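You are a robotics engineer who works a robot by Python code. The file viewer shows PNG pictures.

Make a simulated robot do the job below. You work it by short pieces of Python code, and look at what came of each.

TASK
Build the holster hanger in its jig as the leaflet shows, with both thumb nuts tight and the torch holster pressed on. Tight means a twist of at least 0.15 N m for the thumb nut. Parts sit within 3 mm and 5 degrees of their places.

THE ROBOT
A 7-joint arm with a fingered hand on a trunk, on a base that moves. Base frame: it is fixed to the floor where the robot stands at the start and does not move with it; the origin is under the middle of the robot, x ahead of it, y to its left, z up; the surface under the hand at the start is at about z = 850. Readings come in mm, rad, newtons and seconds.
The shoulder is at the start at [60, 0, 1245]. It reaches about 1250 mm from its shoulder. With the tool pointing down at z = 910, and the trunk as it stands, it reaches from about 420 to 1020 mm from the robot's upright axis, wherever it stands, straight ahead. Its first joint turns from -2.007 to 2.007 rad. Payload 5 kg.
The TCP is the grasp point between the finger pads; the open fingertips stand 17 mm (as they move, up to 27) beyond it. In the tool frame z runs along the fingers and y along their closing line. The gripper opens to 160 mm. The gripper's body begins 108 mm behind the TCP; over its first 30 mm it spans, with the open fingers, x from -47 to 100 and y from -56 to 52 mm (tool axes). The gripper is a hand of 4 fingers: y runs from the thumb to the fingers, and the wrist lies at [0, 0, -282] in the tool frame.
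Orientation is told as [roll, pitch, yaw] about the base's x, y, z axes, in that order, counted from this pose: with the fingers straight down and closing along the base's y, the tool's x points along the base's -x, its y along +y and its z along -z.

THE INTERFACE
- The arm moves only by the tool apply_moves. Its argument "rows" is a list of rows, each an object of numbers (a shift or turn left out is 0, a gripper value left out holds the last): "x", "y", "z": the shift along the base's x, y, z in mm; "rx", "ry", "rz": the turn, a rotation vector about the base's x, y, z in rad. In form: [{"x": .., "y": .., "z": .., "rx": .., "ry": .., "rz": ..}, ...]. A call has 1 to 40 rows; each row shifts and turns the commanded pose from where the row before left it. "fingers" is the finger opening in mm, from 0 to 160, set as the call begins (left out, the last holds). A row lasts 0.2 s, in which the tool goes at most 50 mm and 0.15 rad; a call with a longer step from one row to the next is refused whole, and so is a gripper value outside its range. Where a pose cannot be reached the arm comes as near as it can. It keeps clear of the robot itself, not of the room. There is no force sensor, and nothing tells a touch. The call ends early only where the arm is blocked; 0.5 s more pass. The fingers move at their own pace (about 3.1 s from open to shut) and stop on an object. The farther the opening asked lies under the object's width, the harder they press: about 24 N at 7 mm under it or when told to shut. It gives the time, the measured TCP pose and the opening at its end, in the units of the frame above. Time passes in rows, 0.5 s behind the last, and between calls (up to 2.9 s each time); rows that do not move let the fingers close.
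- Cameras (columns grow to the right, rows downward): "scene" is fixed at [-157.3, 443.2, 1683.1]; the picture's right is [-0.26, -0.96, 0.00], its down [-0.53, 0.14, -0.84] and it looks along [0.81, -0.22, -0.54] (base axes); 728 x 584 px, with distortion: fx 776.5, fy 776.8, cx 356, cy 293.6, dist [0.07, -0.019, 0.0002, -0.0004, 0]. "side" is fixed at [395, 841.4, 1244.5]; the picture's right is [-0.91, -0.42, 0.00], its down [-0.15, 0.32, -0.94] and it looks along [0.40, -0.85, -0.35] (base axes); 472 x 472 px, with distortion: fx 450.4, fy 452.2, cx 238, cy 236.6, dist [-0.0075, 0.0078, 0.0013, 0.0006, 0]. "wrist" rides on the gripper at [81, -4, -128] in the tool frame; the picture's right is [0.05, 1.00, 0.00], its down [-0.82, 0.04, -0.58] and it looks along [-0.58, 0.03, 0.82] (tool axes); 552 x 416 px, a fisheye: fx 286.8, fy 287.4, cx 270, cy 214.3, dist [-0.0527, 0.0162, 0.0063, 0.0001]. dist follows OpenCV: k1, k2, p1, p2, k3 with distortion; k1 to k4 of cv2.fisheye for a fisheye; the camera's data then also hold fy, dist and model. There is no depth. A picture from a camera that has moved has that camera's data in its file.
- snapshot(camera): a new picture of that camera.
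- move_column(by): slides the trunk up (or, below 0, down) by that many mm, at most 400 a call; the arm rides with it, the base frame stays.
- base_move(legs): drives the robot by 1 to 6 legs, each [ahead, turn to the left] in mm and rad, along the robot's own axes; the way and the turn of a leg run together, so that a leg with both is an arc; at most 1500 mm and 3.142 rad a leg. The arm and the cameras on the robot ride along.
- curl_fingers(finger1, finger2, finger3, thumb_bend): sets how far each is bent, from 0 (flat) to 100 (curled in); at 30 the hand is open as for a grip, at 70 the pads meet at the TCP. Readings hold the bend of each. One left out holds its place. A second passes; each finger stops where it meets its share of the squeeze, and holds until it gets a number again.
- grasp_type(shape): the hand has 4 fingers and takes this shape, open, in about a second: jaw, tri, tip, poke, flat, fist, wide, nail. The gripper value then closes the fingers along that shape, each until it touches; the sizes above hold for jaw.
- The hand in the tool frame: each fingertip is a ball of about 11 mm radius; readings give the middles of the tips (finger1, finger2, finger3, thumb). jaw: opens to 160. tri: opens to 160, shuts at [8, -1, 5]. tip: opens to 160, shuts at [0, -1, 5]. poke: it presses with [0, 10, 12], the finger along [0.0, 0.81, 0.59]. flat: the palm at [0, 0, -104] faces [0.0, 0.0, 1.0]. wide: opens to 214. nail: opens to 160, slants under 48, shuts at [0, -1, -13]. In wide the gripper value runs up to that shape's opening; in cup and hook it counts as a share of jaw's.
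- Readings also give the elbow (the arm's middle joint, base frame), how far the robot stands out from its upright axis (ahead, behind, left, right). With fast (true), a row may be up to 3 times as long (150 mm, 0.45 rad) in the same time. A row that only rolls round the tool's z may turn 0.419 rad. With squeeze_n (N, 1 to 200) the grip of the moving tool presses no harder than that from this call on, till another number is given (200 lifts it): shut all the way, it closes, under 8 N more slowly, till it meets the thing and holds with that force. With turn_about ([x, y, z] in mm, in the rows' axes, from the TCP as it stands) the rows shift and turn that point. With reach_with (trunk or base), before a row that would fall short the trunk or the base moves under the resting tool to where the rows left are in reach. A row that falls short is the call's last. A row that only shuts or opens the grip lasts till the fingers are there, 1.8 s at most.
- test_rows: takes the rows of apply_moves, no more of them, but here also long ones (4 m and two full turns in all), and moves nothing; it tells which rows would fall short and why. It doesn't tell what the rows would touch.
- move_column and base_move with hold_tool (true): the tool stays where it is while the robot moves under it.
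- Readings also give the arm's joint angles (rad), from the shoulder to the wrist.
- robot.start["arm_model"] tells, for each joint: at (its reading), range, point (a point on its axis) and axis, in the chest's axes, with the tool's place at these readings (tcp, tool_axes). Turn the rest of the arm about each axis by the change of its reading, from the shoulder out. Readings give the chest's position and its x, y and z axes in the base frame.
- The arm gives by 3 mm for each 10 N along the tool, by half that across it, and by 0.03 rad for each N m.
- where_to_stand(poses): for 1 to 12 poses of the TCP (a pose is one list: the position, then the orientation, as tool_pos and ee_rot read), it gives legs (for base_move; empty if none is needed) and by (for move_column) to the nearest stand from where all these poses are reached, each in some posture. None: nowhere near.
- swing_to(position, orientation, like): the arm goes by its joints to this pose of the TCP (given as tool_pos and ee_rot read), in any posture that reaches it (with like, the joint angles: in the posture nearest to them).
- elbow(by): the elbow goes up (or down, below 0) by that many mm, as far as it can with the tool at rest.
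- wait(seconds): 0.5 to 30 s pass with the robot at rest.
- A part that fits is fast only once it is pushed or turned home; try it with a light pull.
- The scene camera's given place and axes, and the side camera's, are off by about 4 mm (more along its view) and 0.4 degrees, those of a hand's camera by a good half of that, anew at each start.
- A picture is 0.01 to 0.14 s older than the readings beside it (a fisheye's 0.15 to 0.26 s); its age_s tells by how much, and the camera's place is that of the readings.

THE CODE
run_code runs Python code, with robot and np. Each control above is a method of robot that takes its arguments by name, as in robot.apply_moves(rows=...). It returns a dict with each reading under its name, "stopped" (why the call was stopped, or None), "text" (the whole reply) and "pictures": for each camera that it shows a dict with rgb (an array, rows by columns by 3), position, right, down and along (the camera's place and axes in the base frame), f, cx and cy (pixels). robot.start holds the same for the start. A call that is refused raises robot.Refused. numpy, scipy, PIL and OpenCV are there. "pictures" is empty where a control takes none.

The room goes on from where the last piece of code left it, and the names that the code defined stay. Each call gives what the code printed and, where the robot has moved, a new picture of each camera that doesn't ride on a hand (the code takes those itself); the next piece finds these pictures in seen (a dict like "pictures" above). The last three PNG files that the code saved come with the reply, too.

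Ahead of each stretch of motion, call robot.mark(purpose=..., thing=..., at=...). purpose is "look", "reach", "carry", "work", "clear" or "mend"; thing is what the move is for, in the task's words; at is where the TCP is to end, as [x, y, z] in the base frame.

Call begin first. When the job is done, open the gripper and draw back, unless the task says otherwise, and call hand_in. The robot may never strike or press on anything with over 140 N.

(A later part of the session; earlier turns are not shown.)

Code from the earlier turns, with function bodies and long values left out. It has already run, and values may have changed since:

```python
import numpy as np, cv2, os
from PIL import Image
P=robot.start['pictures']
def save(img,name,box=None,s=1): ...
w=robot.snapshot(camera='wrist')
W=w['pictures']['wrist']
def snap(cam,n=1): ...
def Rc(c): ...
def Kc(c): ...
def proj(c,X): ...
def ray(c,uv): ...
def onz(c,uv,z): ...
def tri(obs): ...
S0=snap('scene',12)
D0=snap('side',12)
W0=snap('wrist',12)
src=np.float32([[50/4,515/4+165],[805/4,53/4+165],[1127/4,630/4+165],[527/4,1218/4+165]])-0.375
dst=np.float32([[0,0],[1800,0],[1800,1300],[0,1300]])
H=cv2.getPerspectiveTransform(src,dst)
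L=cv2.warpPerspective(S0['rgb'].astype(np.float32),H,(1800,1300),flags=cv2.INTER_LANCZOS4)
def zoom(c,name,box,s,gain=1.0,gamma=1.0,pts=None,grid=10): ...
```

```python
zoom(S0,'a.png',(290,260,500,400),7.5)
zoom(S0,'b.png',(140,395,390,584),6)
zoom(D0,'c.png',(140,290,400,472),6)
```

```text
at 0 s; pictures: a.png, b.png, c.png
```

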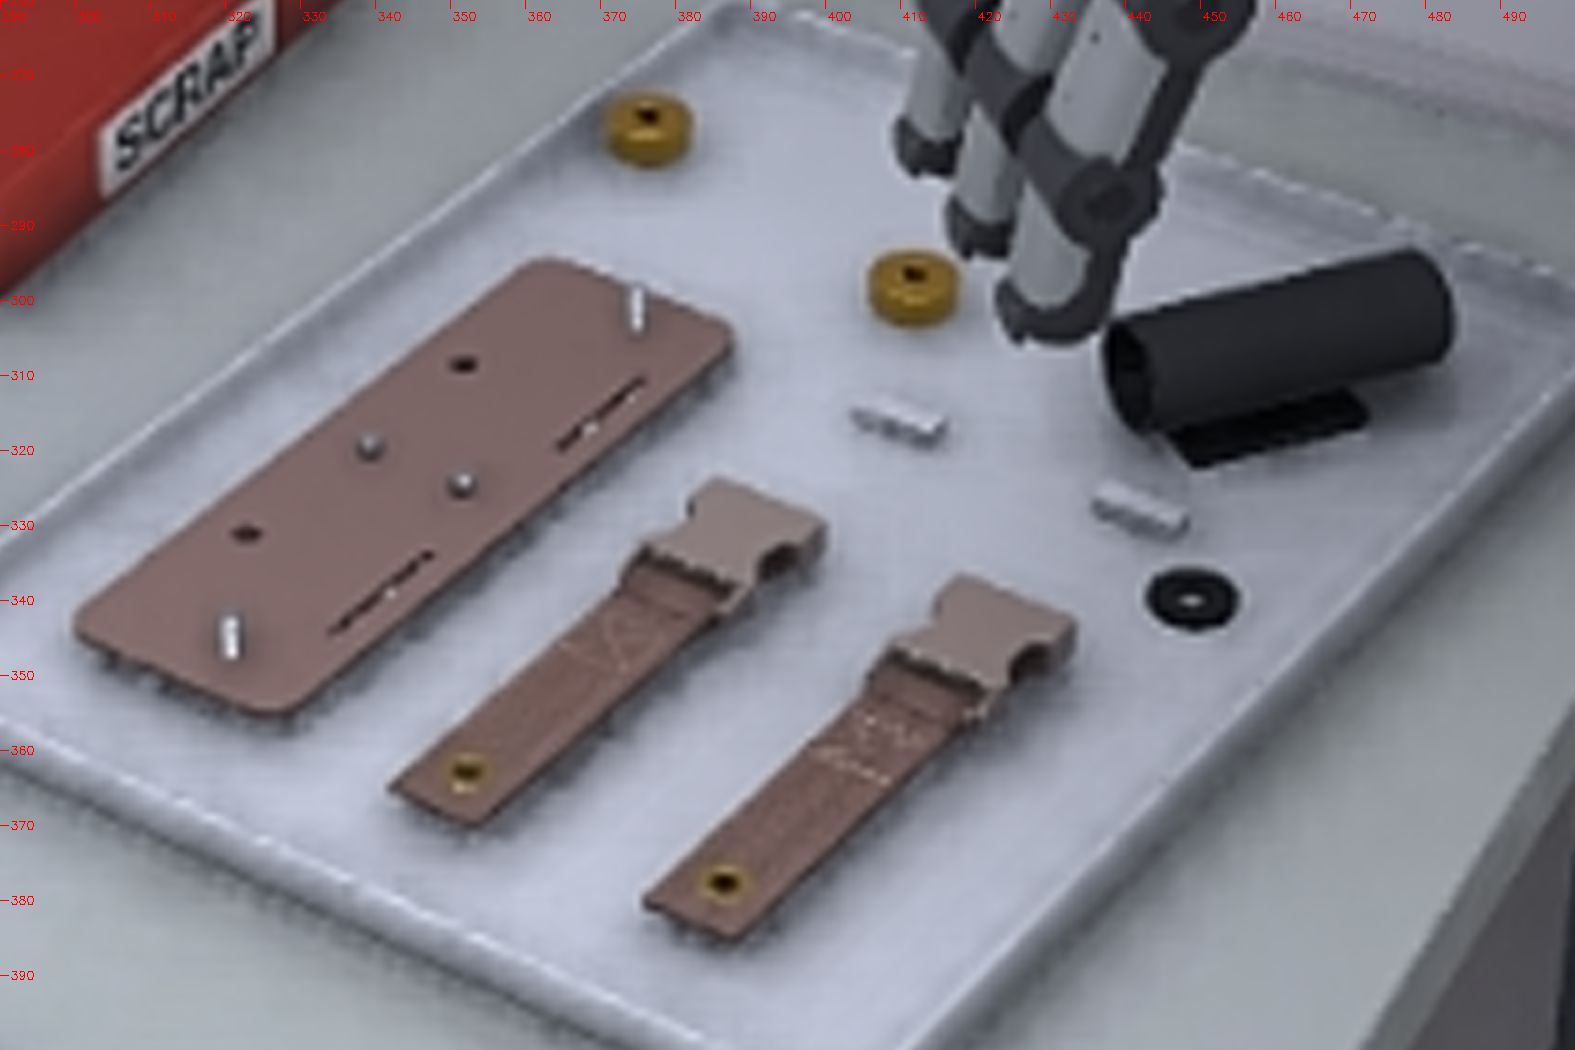

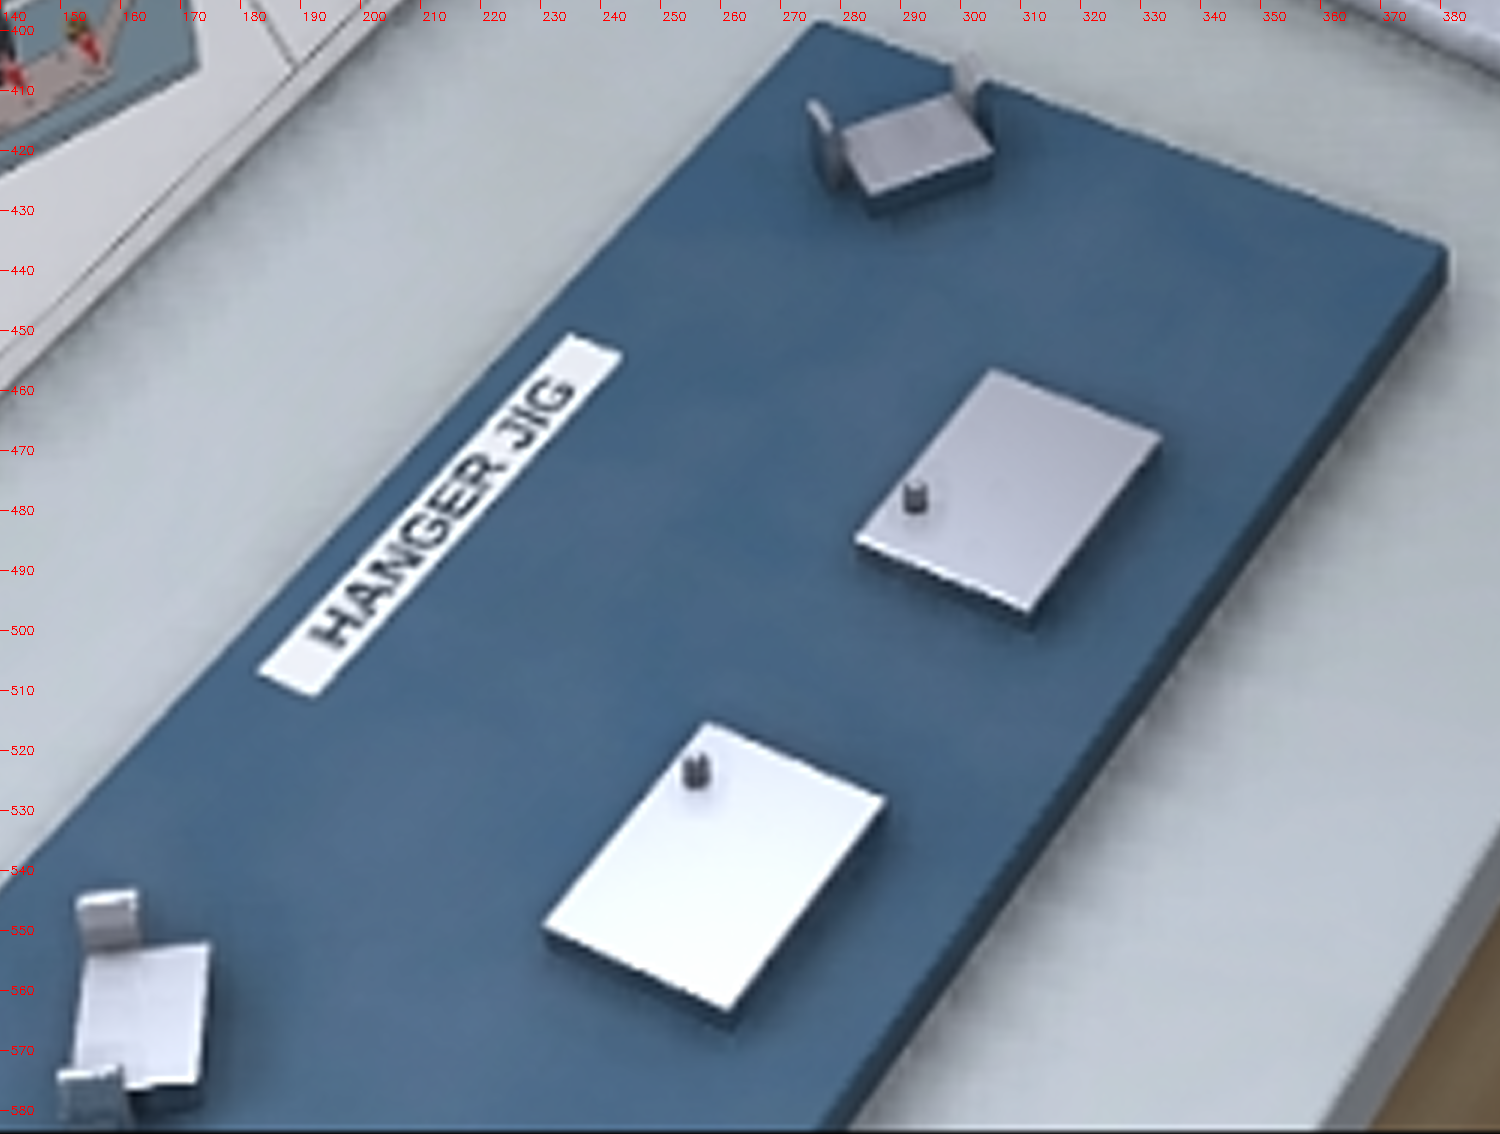

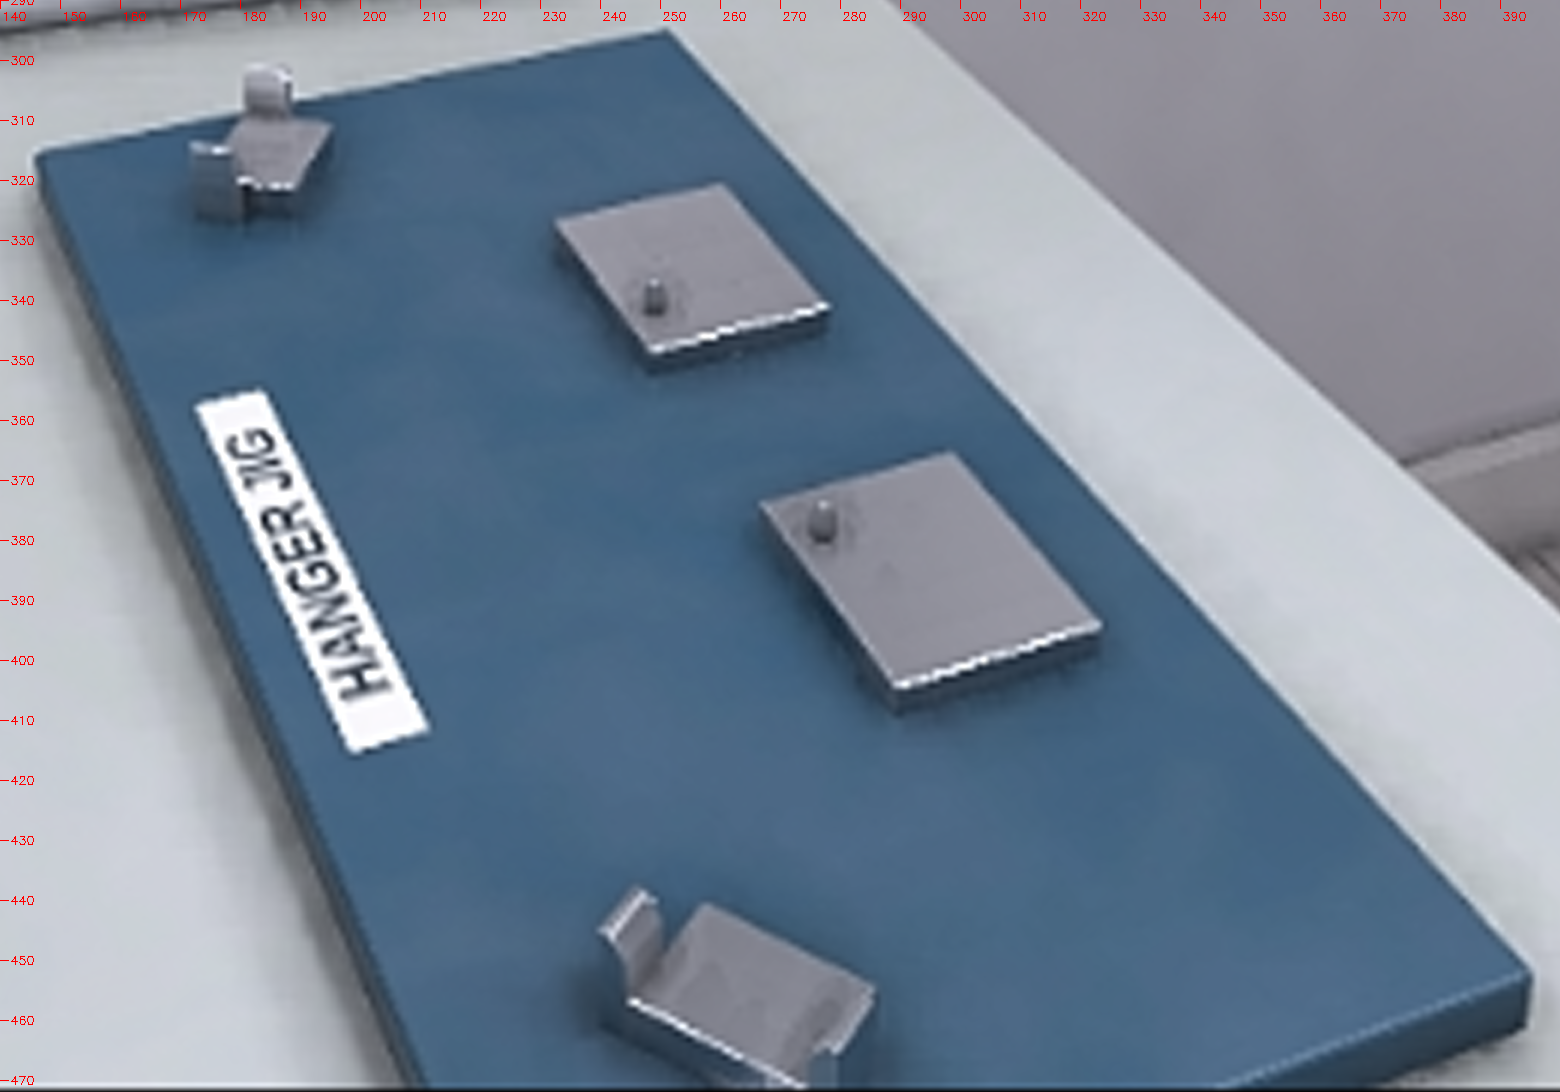

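```python
from scipy.optimize import least_squares
from scipy.spatial.transform import Rotation as Ro
VIEWS={'S':S0,'D':D0,'W0':W0}
OBS=[]
def add(view,box,s,d,sig=0.4):
    for k,(U,V) in d.items(): OBS.append((view,k,np.array([box[0]+U/s,box[1]+V/s]),sig))
add('S',(140,395),6,dict(pRA=(993,367),pRB=(1163,436),pRC=(1031,613),pRD=(853,540),pLA=(707,721),pLB=(887,799),pLC=(730,1011),pLD=(541,926),lA=(570,333),lB=(624,354),lC=(316,698),lD=(257,672),jA=(818,19),jB=(1447,246),pinR=(915,497),pinL=(696,772),cR1=(869,197),cR2=(995,151),cL1=(211,942),cL2=(197,1083)))
add('D',(140,290),6,dict(pRA=(553,219),pRB=(722,182),pRC=(831,306),pRD=(650,353),pLA=(759,503),pLB=(952,451),pLC=(1103,626),pLD=(896,688),lA=(194,403),lB=(263,388),lC=(431,730),lD=(354,755),jA=(34,156),jB=(667,29),pinR=(654,298),pinL=(823,522),cR1=(295,190),cR2=(333,124),cL1=(706,902),cL2=(876,991)))
add('W0',(385,0),7,dict(pRB=(508,438),pRC=(692,300),pRD=(777,492),pRA=(602,632),pLB=(846,182),pLA=(923,371),lA=(805,908),lB=(786,855),lC=(1068,610),lD=(1080,665),jB=(92,573),pinR=(727,494),pinL=(955,311),cR1=(590,932),cR2=(470,932)))
add('S',(290,260),7.5,dict(hR=(463,364),hL=(246,534),sn1=(369,446),sn2=(461,483),stR=(637,310),stL=(231,637),e1=(467,773),e2=(724,883),w1=(1192,599),n1=(913,274),n2=(648,116),s1a=(387,788),s1b=(473,825),s2a=(642,902),s2b=(735,938)))
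add('D',(80,205),10,dict(hR=(329,493),hL=(327,663),sn1=(348,565),sn2=(485,551),stR=(442,394),stL=(467,712),e1=(847,705),e2=(1198,665),w1=(1188,397),w2=(689,234),n1=(640,299),n2=(211,300),s1a=(790,748),s1b=(917,738),s2a=(1147,707),s2b=(1273,697)))
add('W0',(155,100),6,dict(hR=(1018,1029),hL=(1275,897),sn1=(1141,963),sn2=(1100,909),stR=(869,1050),stL=(1367,790),e1=(1279,596),e2=(1159,394),w1=(549,636),w2=(405,1075),n1=(623,1038),n2=(743,1221),s1a=(1341,602),s1b=(1307,535),s2a=(1230,402),s2b=(1184,322)))
def adj(c,p):
    # p: 3 shift in camera axes, 3 rot in camera axes
    R=Rc(c); c2=dict(c); c2['position']=np.array(c['position'],float)+p[:3]@R
    R2=Ro.from_rotvec(p[3:6]).as_matrix().T@R
    c2['right'],c2['down'],c2['along']=R2; return c2
CAL={'S':np.zeros(6),'D':np.zeros(6),'W':np.zeros(6)}
PT={}
def cam(v):
    c=VIEWS[v] if isinstance(v,str) else v
    k='W' if c['model']=='fisheye' else ('S' if c['f']>700 else 'D')
    return adj(c,CAL[k])
FLAT=[['pRA','pRB','pRC','pRD','pLA','pLB','pLC','pLD'],['lA','lB','lC','lD','jA','jB'],['hR','hL'],['e1','e2'],['w1','w2'],['n1','n2'],['cR1','cR2','cL1','cL2']]
def bundle(verbose=True):
    names=sorted({o[1] for o in OBS if sum(1 for q in OBS if q[1]==o[1])>1})
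    obs=[o for o in OBS if o[1] in names]
    X0=[tri([(cam(o[0]),o[2]) for o in obs if o[1]==n])[0] for n in names]
    wv=[v for v in VIEWS if v[0]=='W']
    idx={n:i for i,n in enumerate(names)}
    byv={v:[o for o in obs if o[0]==v] for v in VIEWS}
    def un(x):
        C={'S':x[0:6],'D':x[6:12],'W':x[12:18]}; E=x[18:18+6*len(wv)].reshape(-1,6); X=x[18+6*len(wv):].reshape(-1,3); return C,E,X
    def res(x,raw=False):
        C,E,X=un(x); r=[];rr={}
        for v,oo in byv.items():
            if not oo: continue
            p=C[v[0]]+(E[wv.index(v)] if v[0]=='W' else 0)
            e=proj(adj(VIEWS[v],p),X[[idx[o[1]] for o in oo]])-np.array([o[2] for o in oo])
            rr[v]=dict(zip([o[1] for o in oo],e))
            r.append((e/np.array([o[3] for o in oo])[:,None]).ravel())
        if raw: return rr
        for k,m in (('S',1),('D',1),('W',.55)):
            r.append(C[k]/(m*np.array([2.5,2.5,4,.0045,.0045,.0045])))
        r.append((E/np.array([.3,.3,.3,.001,.001,.001])).ravel())
        for g in FLAT:
            z=np.array([X[idx[n],2] for n in g if n in idx])
            if len(z)>1: r.append((z-z.mean())/0.2)
        return np.concatenate(r)
    x0=np.r_[CAL['S'],CAL['D'],CAL['W'],np.zeros(6*len(wv)),np.ravel(X0)]
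    s=least_squares(res,x0,x_scale='jac',loss='soft_l1',f_scale=2)
    C,E,X=un(s.x); CAL.update(C); PT.update(dict(zip(names,X)))
    global EXTRA; EXTRA=dict(zip(wv,E))
    rr=res(s.x,True)
    if verbose:
        for k in C: print(k,C[k][:3],np.degrees(C[k][3:]))
        for v in rr: print(v,'rms',np.sqrt(np.mean(np.square(list(rr[v].values())))).round(2),{k:e.round(1).tolist() for k,e in rr[v].items() if np.abs(e).max()>0.8}, EXTRA.get(v))
    return rr
rr=bundle()
for k,v in PT.items(): print(k,v.round(1))
```

```text
S [-0.651 -0.213 -1.827] [0.174 0.01  0.018]
D [-2.011  0.248  3.964] [-0.084  0.374  0.122]
W [-0.103 -0.457 -0.995] [-0.025  0.073 -0.397]
S rms 0.15 {} None
D rms 0.15 {} None
W0 rms 0.15 {} [-0.005 -0.021 -0.018 -0.     0.    -0.001]
cL1 [534.8 491.8 872. ]
cL2 [500.9 497.3 872. ]
cR1 [722.  316.3 872. ]
cR2 [729.6 282.1 872. ]
e1 [862.3 172.4 860.7]
e2 [808.5 127.8 860.8]
hL [966.8 200.  860.8]
hR [1023.9  130.2  860.8]
jA [804.  315.8 862.9]
jB [675.3 177.6 862.9]
lA [703.2 394.8 863. ]
lB [692.  382.8 863. ]
lC [603.6 465.5 863. ]
lD [614.6 477.5 863. ]
n1 [1029.5    8.2  863.8]
n2 [1122.2   52.3  863.8]
pLA [567.1 382.4 870.6]
pLB [534.7 347.7 870.6]
pLC [489.4 389.7 870.6]
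pLD [521.7 424.7 870.6]
pRA [656.2 298.5 870.6]
pRB [623.3 263.9 870.6]
pRC [578.  306.2 870.6]
pRD [610.6 341.6 870.6]
pinL [550.8 386.8 873.5]
pinR [616.6 324.9 873.7]
s1a [863.3 191.1 859.5]
s1b [844.3 176.  859.5]
s2a [809.2 146.7 859.4]
s2b [789.9 131.  859.7]
sn1 [992.3 162.6 862.7]
sn2 [970.7 144.8 862.8]
stL [921.  214.4 865.6]
stR [1028.9   83.3  866.2]
w1 [892.  -16.  852.5]
w2 [1065.6  -62.3  852.5]
at 0 s; pictures: none, as the robot has not moved
```

```python
def ortho(c,name,o,ang,ur,vr,z,s=5,gain=1.0,gamma=1.0,pts=None,grid=10,ret=False):
    a=np.array([np.cos(ang),np.sin(ang),0]);b=np.array([-np.sin(ang),np.cos(ang),0])
    us=np.arange(ur[0],ur[1],1/s);vs=np.arange(vr[1],vr[0],-1/s)
    U,V=np.meshgrid(us,vs); X=np.array([o[0],o[1],z])+U[...,None]*a+V[...,None]*b
    p=proj(c,X.reshape(-1,3)).reshape(U.shape+(2,)).astype(np.float32)
    img=np.clip(255*(np.clip(c['rgb']*gain,0,255)/255.)**gamma,0,255).astype(np.float32)
    im=np.ascontiguousarray(np.clip(cv2.remap(img,p[...,0],p[...,1],cv2.INTER_CUBIC),0,255).astype(np.uint8))
    if grid:
        for u in range(int(np.ceil(ur[0]/grid))*grid,int(ur[1]),grid):
            x=int(round((u-ur[0])*s)); cv2.line(im,(x,0),(x,8),(255,0,0),1); cv2.putText(im,str(u),(x+2,20),0,0.35,(255,0,0),1)
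        for v in range(int(np.ceil(vr[0]/grid))*grid,int(vr[1]),grid):
            y=int(round((vr[1]-v)*s)); cv2.line(im,(0,y),(8,y),(255,0,0),1); cv2.putText(im,str(v),(10,y+4),0,0.35,(255,0,0),1)
    if pts is not None:
        for q in np.atleast_2d(pts):
            d=np.array([q[0]-o[0],q[1]-o[1],0]); cv2.drawMarker(im,(int(round((d@a-ur[0])*s)),int(round((vr[1]-d@b)*s))),(0,255,0),cv2.MARKER_CROSS,9,1)
    if ret: return im
    Image.fromarray(im).save(name)
d=PT['stR']-PT['stL']; angP=np.arctan2(d[1],d[0]); oP=(PT['hL']+PT['hR'])/2
d=PT['pinR']-PT['pinL']; angJ=np.arctan2(d[1],d[0]); oJ=(PT['pinL']+PT['pinR'])/2
print(np.degrees([angP,angJ]),oP,oJ)
ortho(cam('S'),'a.png',oP,angP,(-140,260),(-230,50),860.8,s=4)
ortho(cam('W0'),'b.png',oP,angP,(-140,260),(-230,50),860.8,s=4)
ortho(cam('S'),'c.png',oJ,angJ,(-210,210),(-100,120),870.6,s=4)
def loc(X,o,ang):
    d=np.asarray(X)-np.array([o[0],o[1],0]); return np.array([d[0]*np.cos(ang)+d[1]*np.sin(ang),-d[0]*np.sin(ang)+d[1]*np.cos(ang),d[2]])
for k in PT:
    print(k,(loc(PT[k],oJ,angJ) if k[0] in 'cjlp' else loc(PT[k],oP,angP)).round(1))
```

```text
[-50.542 -43.276] [995.352 165.069 860.804] [583.713 355.825 873.593]
cL1 [-128.9   65.5  872. ]
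cL2 [-157.3   46.2  872. ]
cR1 [127.8  66.  872. ]
cR2 [156.8  46.3 872. ]
e1 [-90.3 -98.1 860.7]
e2 [ -90.  -168.   860.8]
hL [-45.1   0.2 860.8]
hR [ 45.1  -0.2 860.8]
jA [187.8 121.9 862.9]
jB [188.8 -67.  862.9]
lA [ 60.3 110.3 863. ]
lB [ 60.4  93.9 863. ]
lC [-60.7  93.5 863. ]
lD [-61.  109.8 863. ]
n1 [142.8 -73.3 863.8]
n2 [167.7  26.3 863.8]
pLA [-30.3   8.  870.6]
pLB [-30.1 -39.5 870.6]
pLC [-91.9 -40.  870.6]
pLD [-92.4   7.6 870.6]
pRA [ 92.1   8.  870.6]
pRB [ 91.8 -39.8 870.6]
pRC [ 29.9 -40.  870.6]
pRD [ 29.4   8.  870.6]
pinL [-45.2   0.  873.5]
pinR [ 45.2   0.  873.7]
s1a [-104.1  -85.4  859.5]
s1b [-104.5 -109.7  859.5]
s2a [-104.1 -155.4  859.4]
s2b [-104.3 -180.3  859.7]
sn1 [ -0.   -3.9 862.7]
sn2 [ -0.  -31.9 862.8]
stL [-85.3 -26.1 865.6]
stR [ 84.5 -26.1 866.2]
w1 [  74.1 -194.9  852.5]
w2 [220.2 -90.2 852.5]
at 0 s; pictures: a.png, b.png, c.png
```

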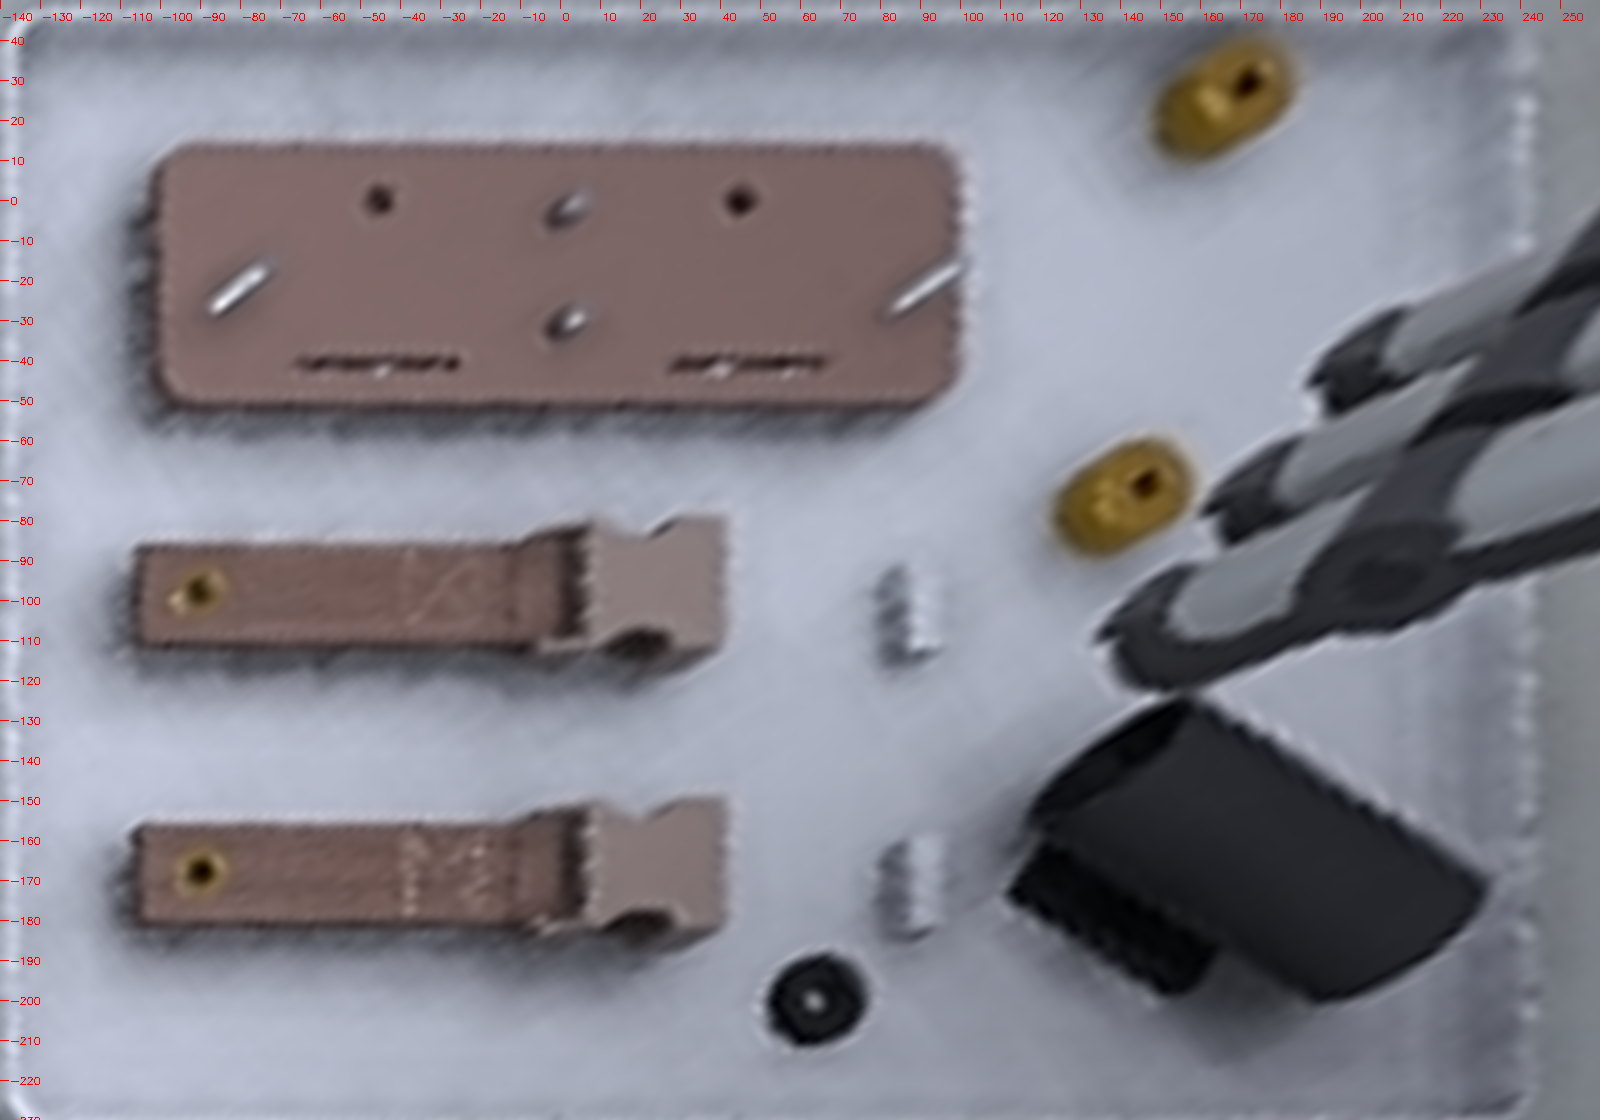

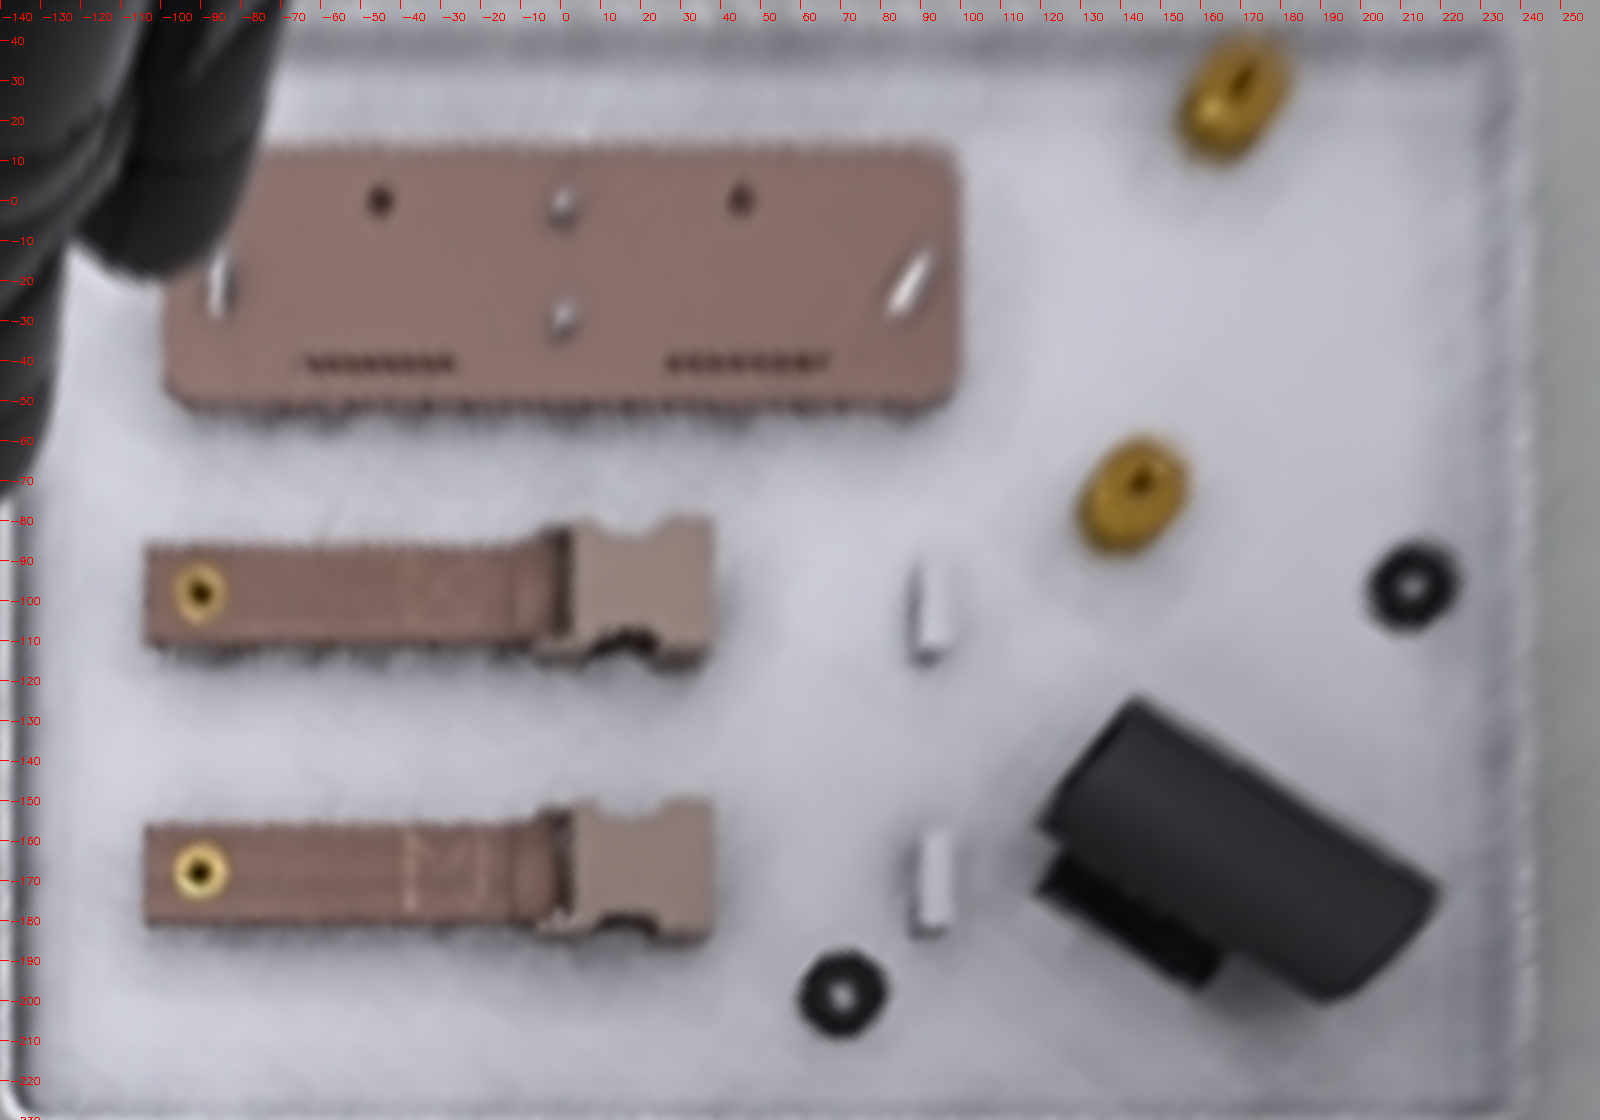

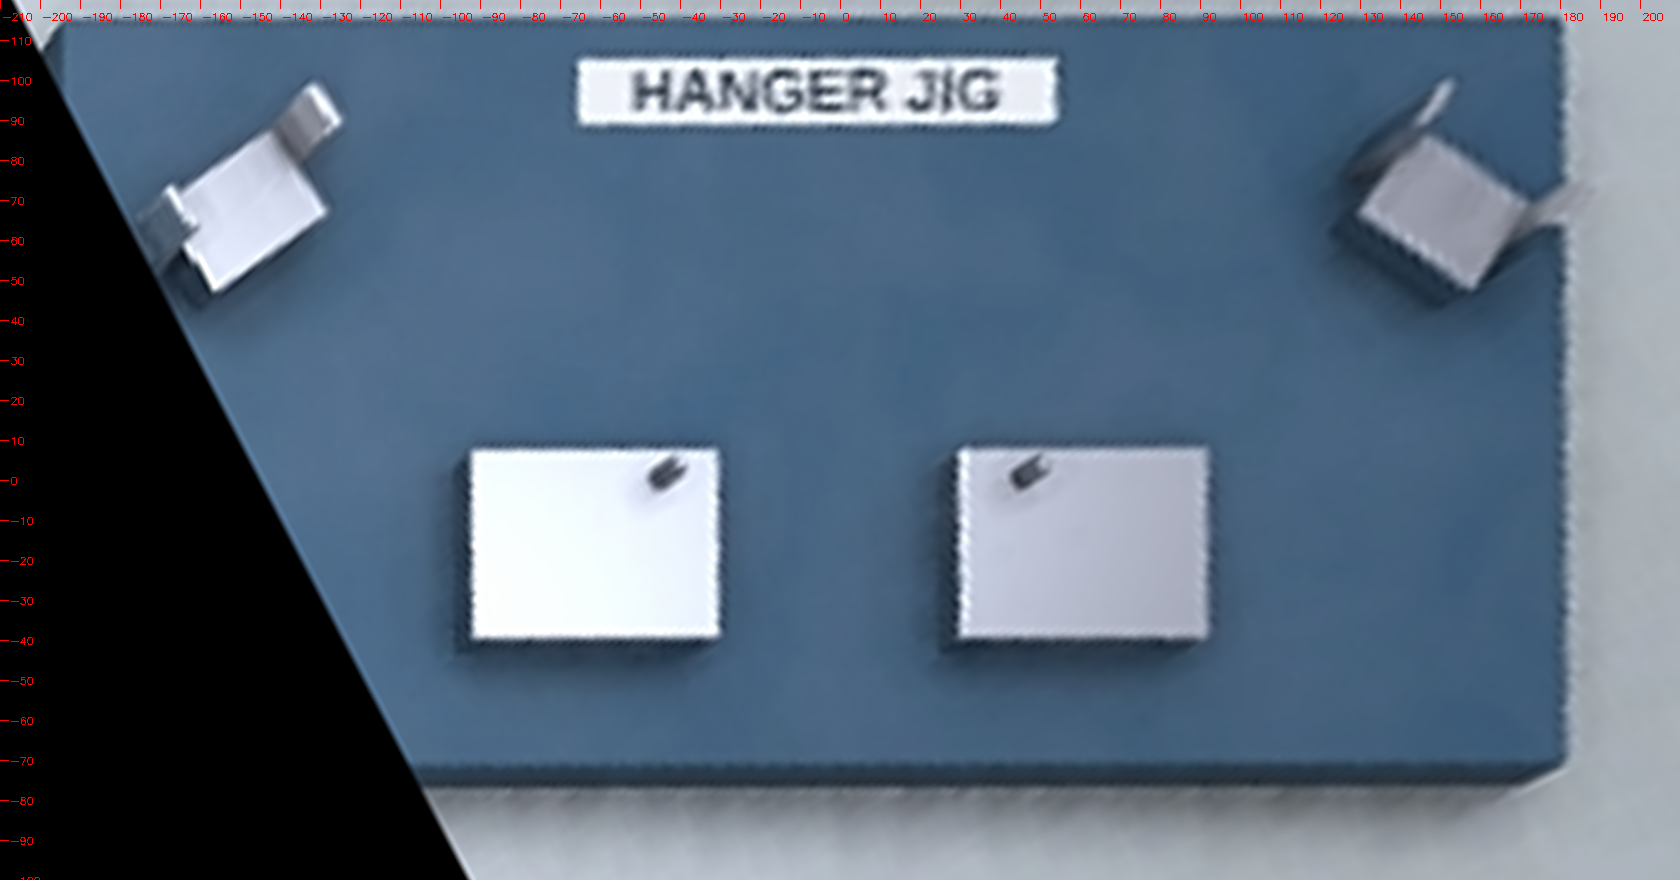

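```python
zoom(S0,'a.png',(400,150,570,320),8,gamma=0.6)
zoom(D0,'b.png',(205,40,330,180),9,gamma=0.6)
cS=cam('S');cD=cam('D')
for uv in [(539,291),(460,420),(372,570),(294,222)]:
    X=onz(cS,uv,851)[0];print(uv,X.round(0),loc(X,oJ,angJ).round(0))
for uv in [(131,469),(283,323)]:
    X=onz(cS,uv,851)[0];print('leaf',X.round(0),loc(X,oJ,angJ).round(0))
for uv in [(500,563),(620,583)]:
    X=onz(cS,uv,0)[0];print('floor',X.round(0),loc(X,oJ,angJ).round(0))
print('robot',loc([0,0,0],oJ,angJ))
poses=[[1122,52,870,0,0,0],[1066,-62,860,0,0,0],[504,395,900,0,0,0],[984,150,950,0,0,-0.88],[1122,52,950,0,0,0]]
r=robot.where_to_stand(poses=poses);print(r['text'] if isinstance(r,dict) else r)
```

```text
(539, 291) [1001. -248.  851.] [ 718. -154.  851.]
(460, 420) [690.  43. 851.] [ 292. -155.  851.]
(372, 570) [458. 255. 851.] [ -22. -159.  851.]
(294, 222) [1419.  162.  851.] [740. 431. 851.]
leaf [719. 545. 851.] [-31. 230. 851.]
leaf [1025.  263.  851.] [385. 235. 851.]
floor [1023. -264.    0.] [ 745. -150.    0.]
floor [ 893. -529.    0.] [ 832. -433.    0.]
robot [-181.051 -659.207    0.   ]
legs: [[0.0, -0.244], [309.2, 0.0], [0.0, 0.244]]
by: 0.0
at 0 s; pictures: scene, side, a.png, b.png
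```

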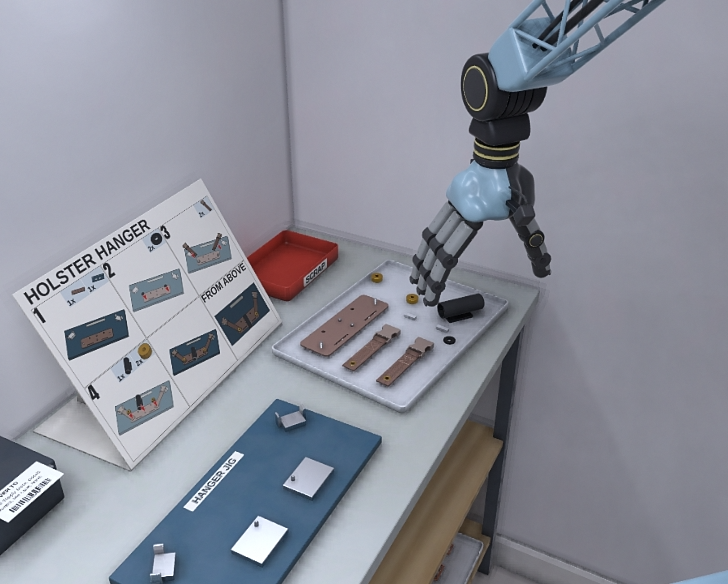

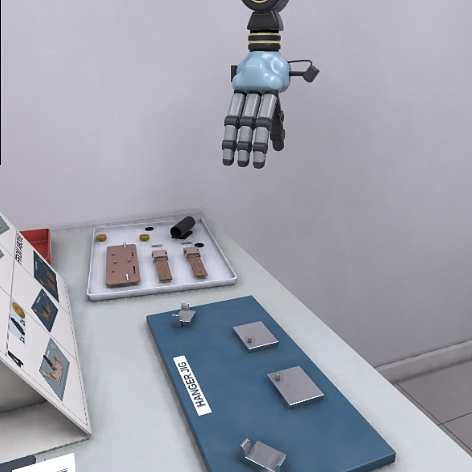

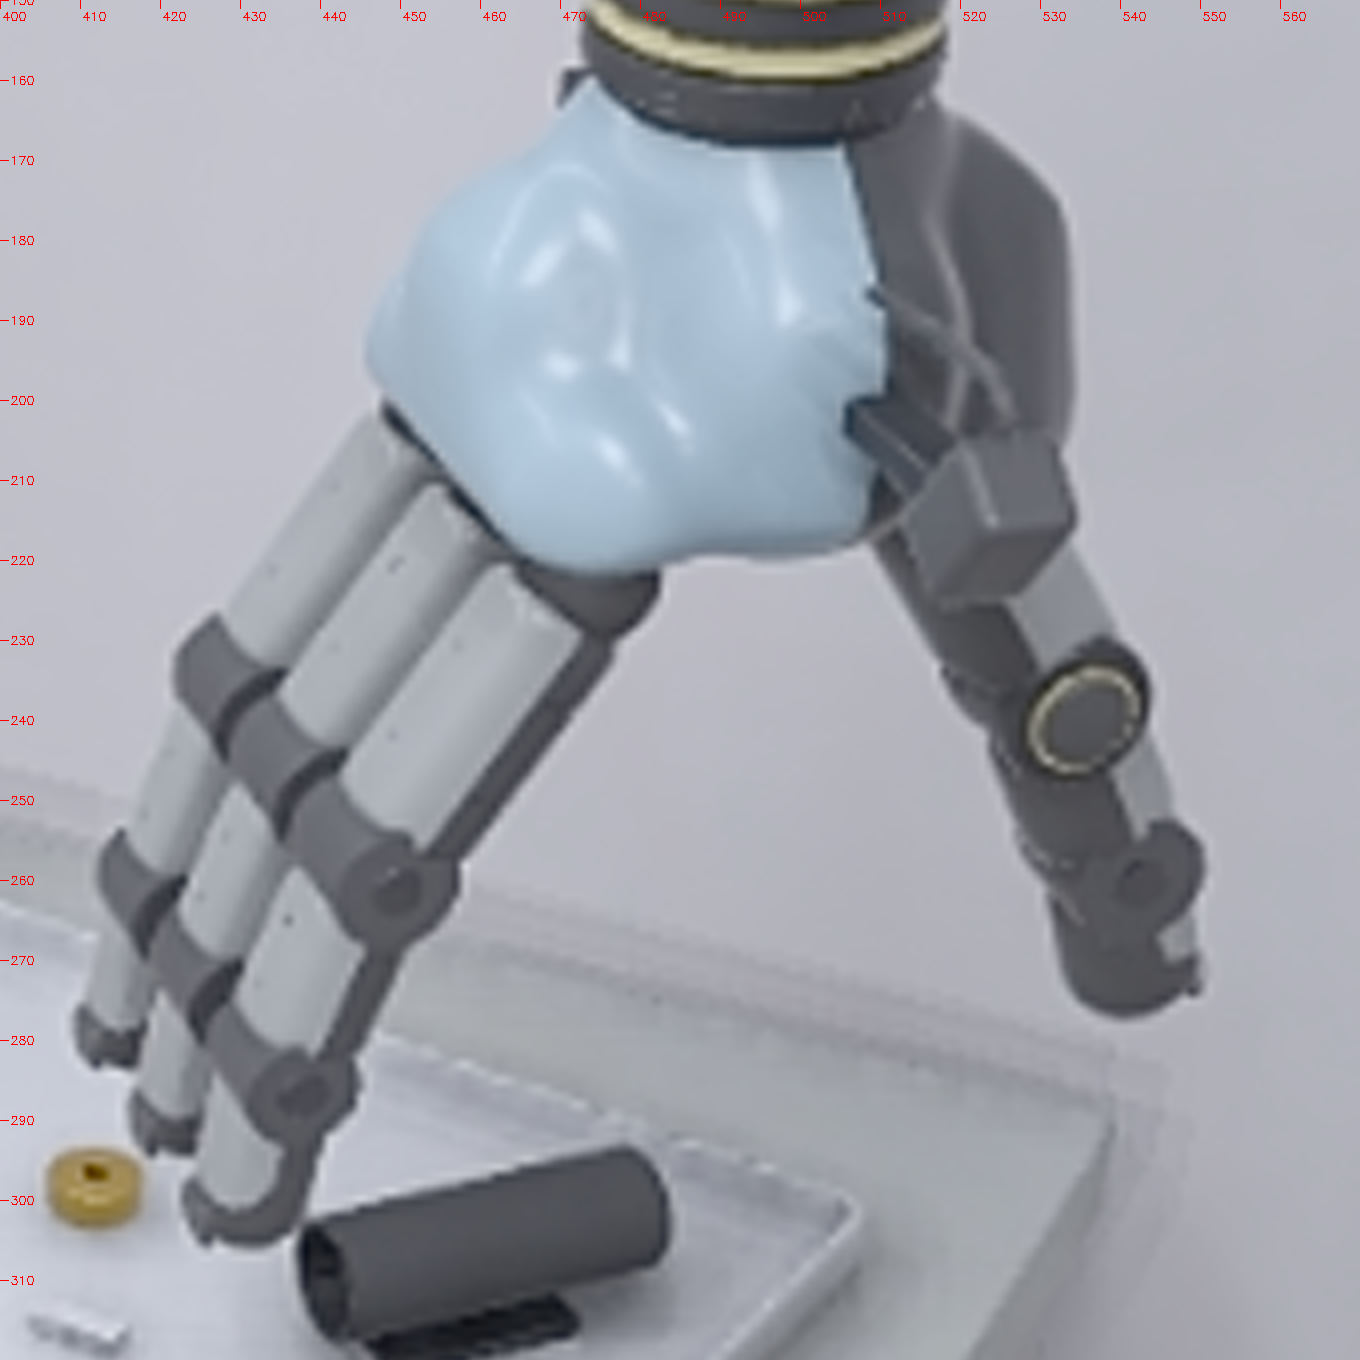

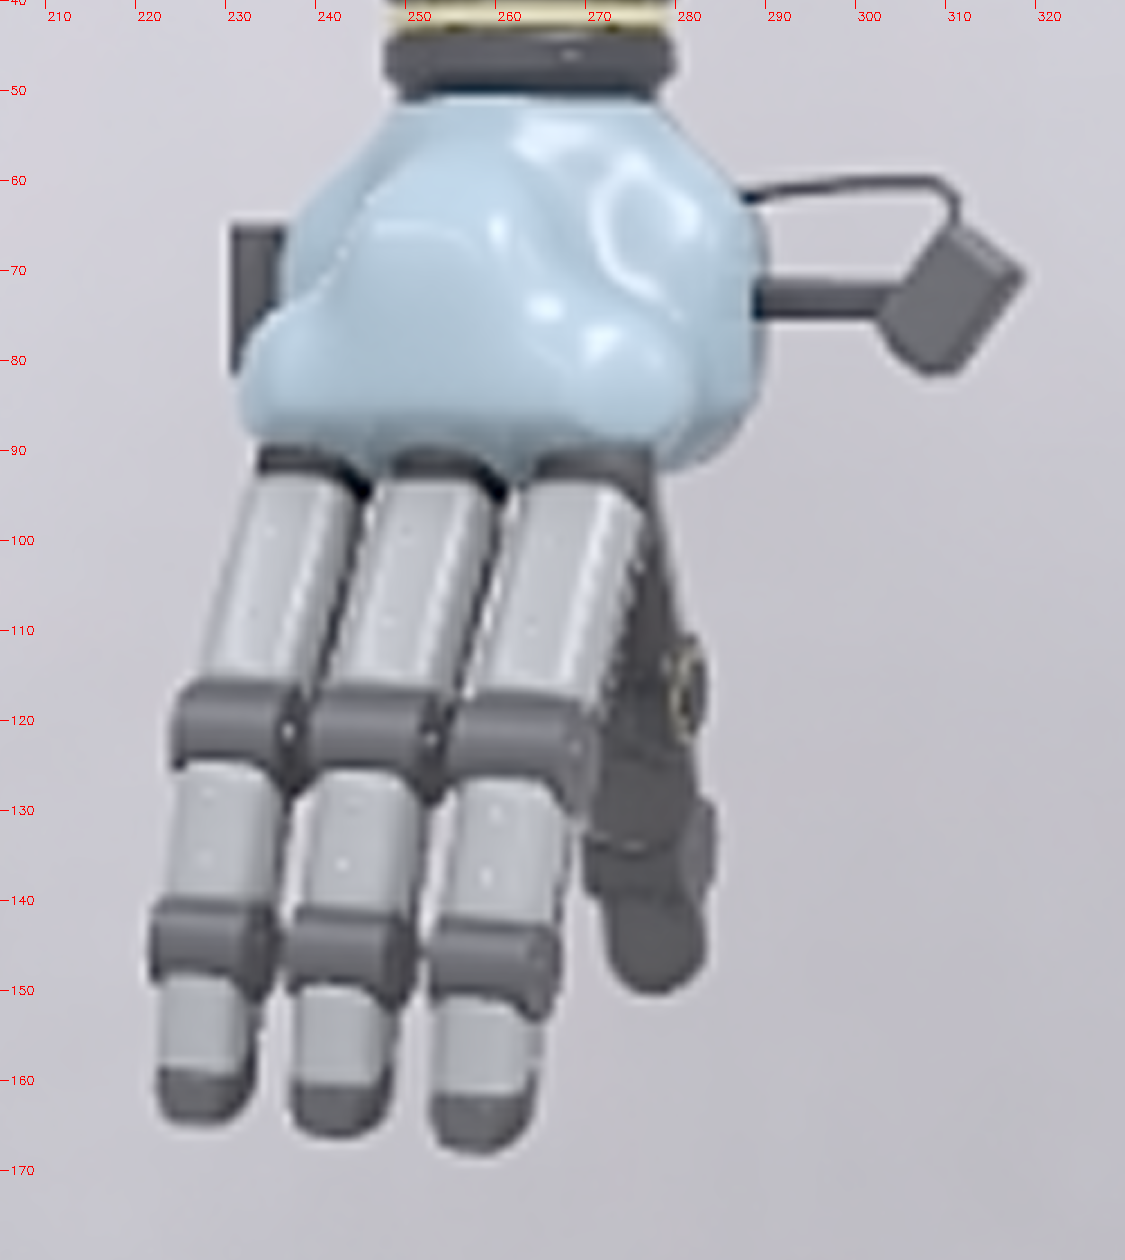

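```python
R0=np.diag([-1.,1,-1])
LAST=robot.start
def Rtool(rpy): return Ro.from_euler('xyz',rpy).as_matrix()@R0
def show(r):
    global LAST; LAST=r
    print('t',r['clock'],'pos',r['tool_pos'],'rot',r['ee_rot'],'w',r['grip_width'],'stop',r['stopped'])
    print('  tips',r['fingertips'],'bend',r['bend'],'\n  q',r['joint angles'])
robot.mark(purpose='reach',thing='hanger plate (stand within reach of tray and jig)',at=[727,12,1093])
r=robot.base_move(legs=[[0,-0.755],[300,0],[0,0.755]],hold_tool=True)
show(r);print(r['text'])
```

```text
t 19.4 pos [724.0, 16.6, 1092.8] rot [0.002, 0.003, 0.014] w 160.0 stop None
  tips [[29.9, 89.3, 6.3], [0.1, 89.7, 6.4], [-30.4, 89.8, 6.0], [0.1, -91.5, 4.6]] bend [30.0, 30.0, 30.0, 30.0] 
  q [-0.171, 0.293, 0.302, 2.203, -0.134, 0.665, -1.0]
clock: 19.4
tool_pos: [724.0, 16.6, 1092.8]
ee_rot: [0.002, 0.003, 0.014]
grip_width: 160.0
shape: jaw
bend: [30.0, 30.0, 30.0, 30.0]
fingertips: [[29.9, 89.3, 6.3], [0.1, 89.7, 6.4], [-30.4, 89.8, 6.0], [0.1, -91.5, 4.6]]
joint angles: [-0.171, 0.293, 0.302, 2.203, -0.134, 0.665, -1.0]
elbow: [457.1, -154.5, 1711.9]
trunk travel left (down, up): [-601.0, 389.0]
robot x, y, heading: [219.2, -200.7, 0.024]
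stands out: [579.0, 310.0, 350.0, 350.0]
chest position: [220.3, -204.0, 1245.4]
chest axes: [[0.9998, 0.0208, -0.0001], [-0.0208, 0.9998, -0.0001], [0.0001, 0.0001, 1.0]]
at 19 s; pictures: scene, side
```

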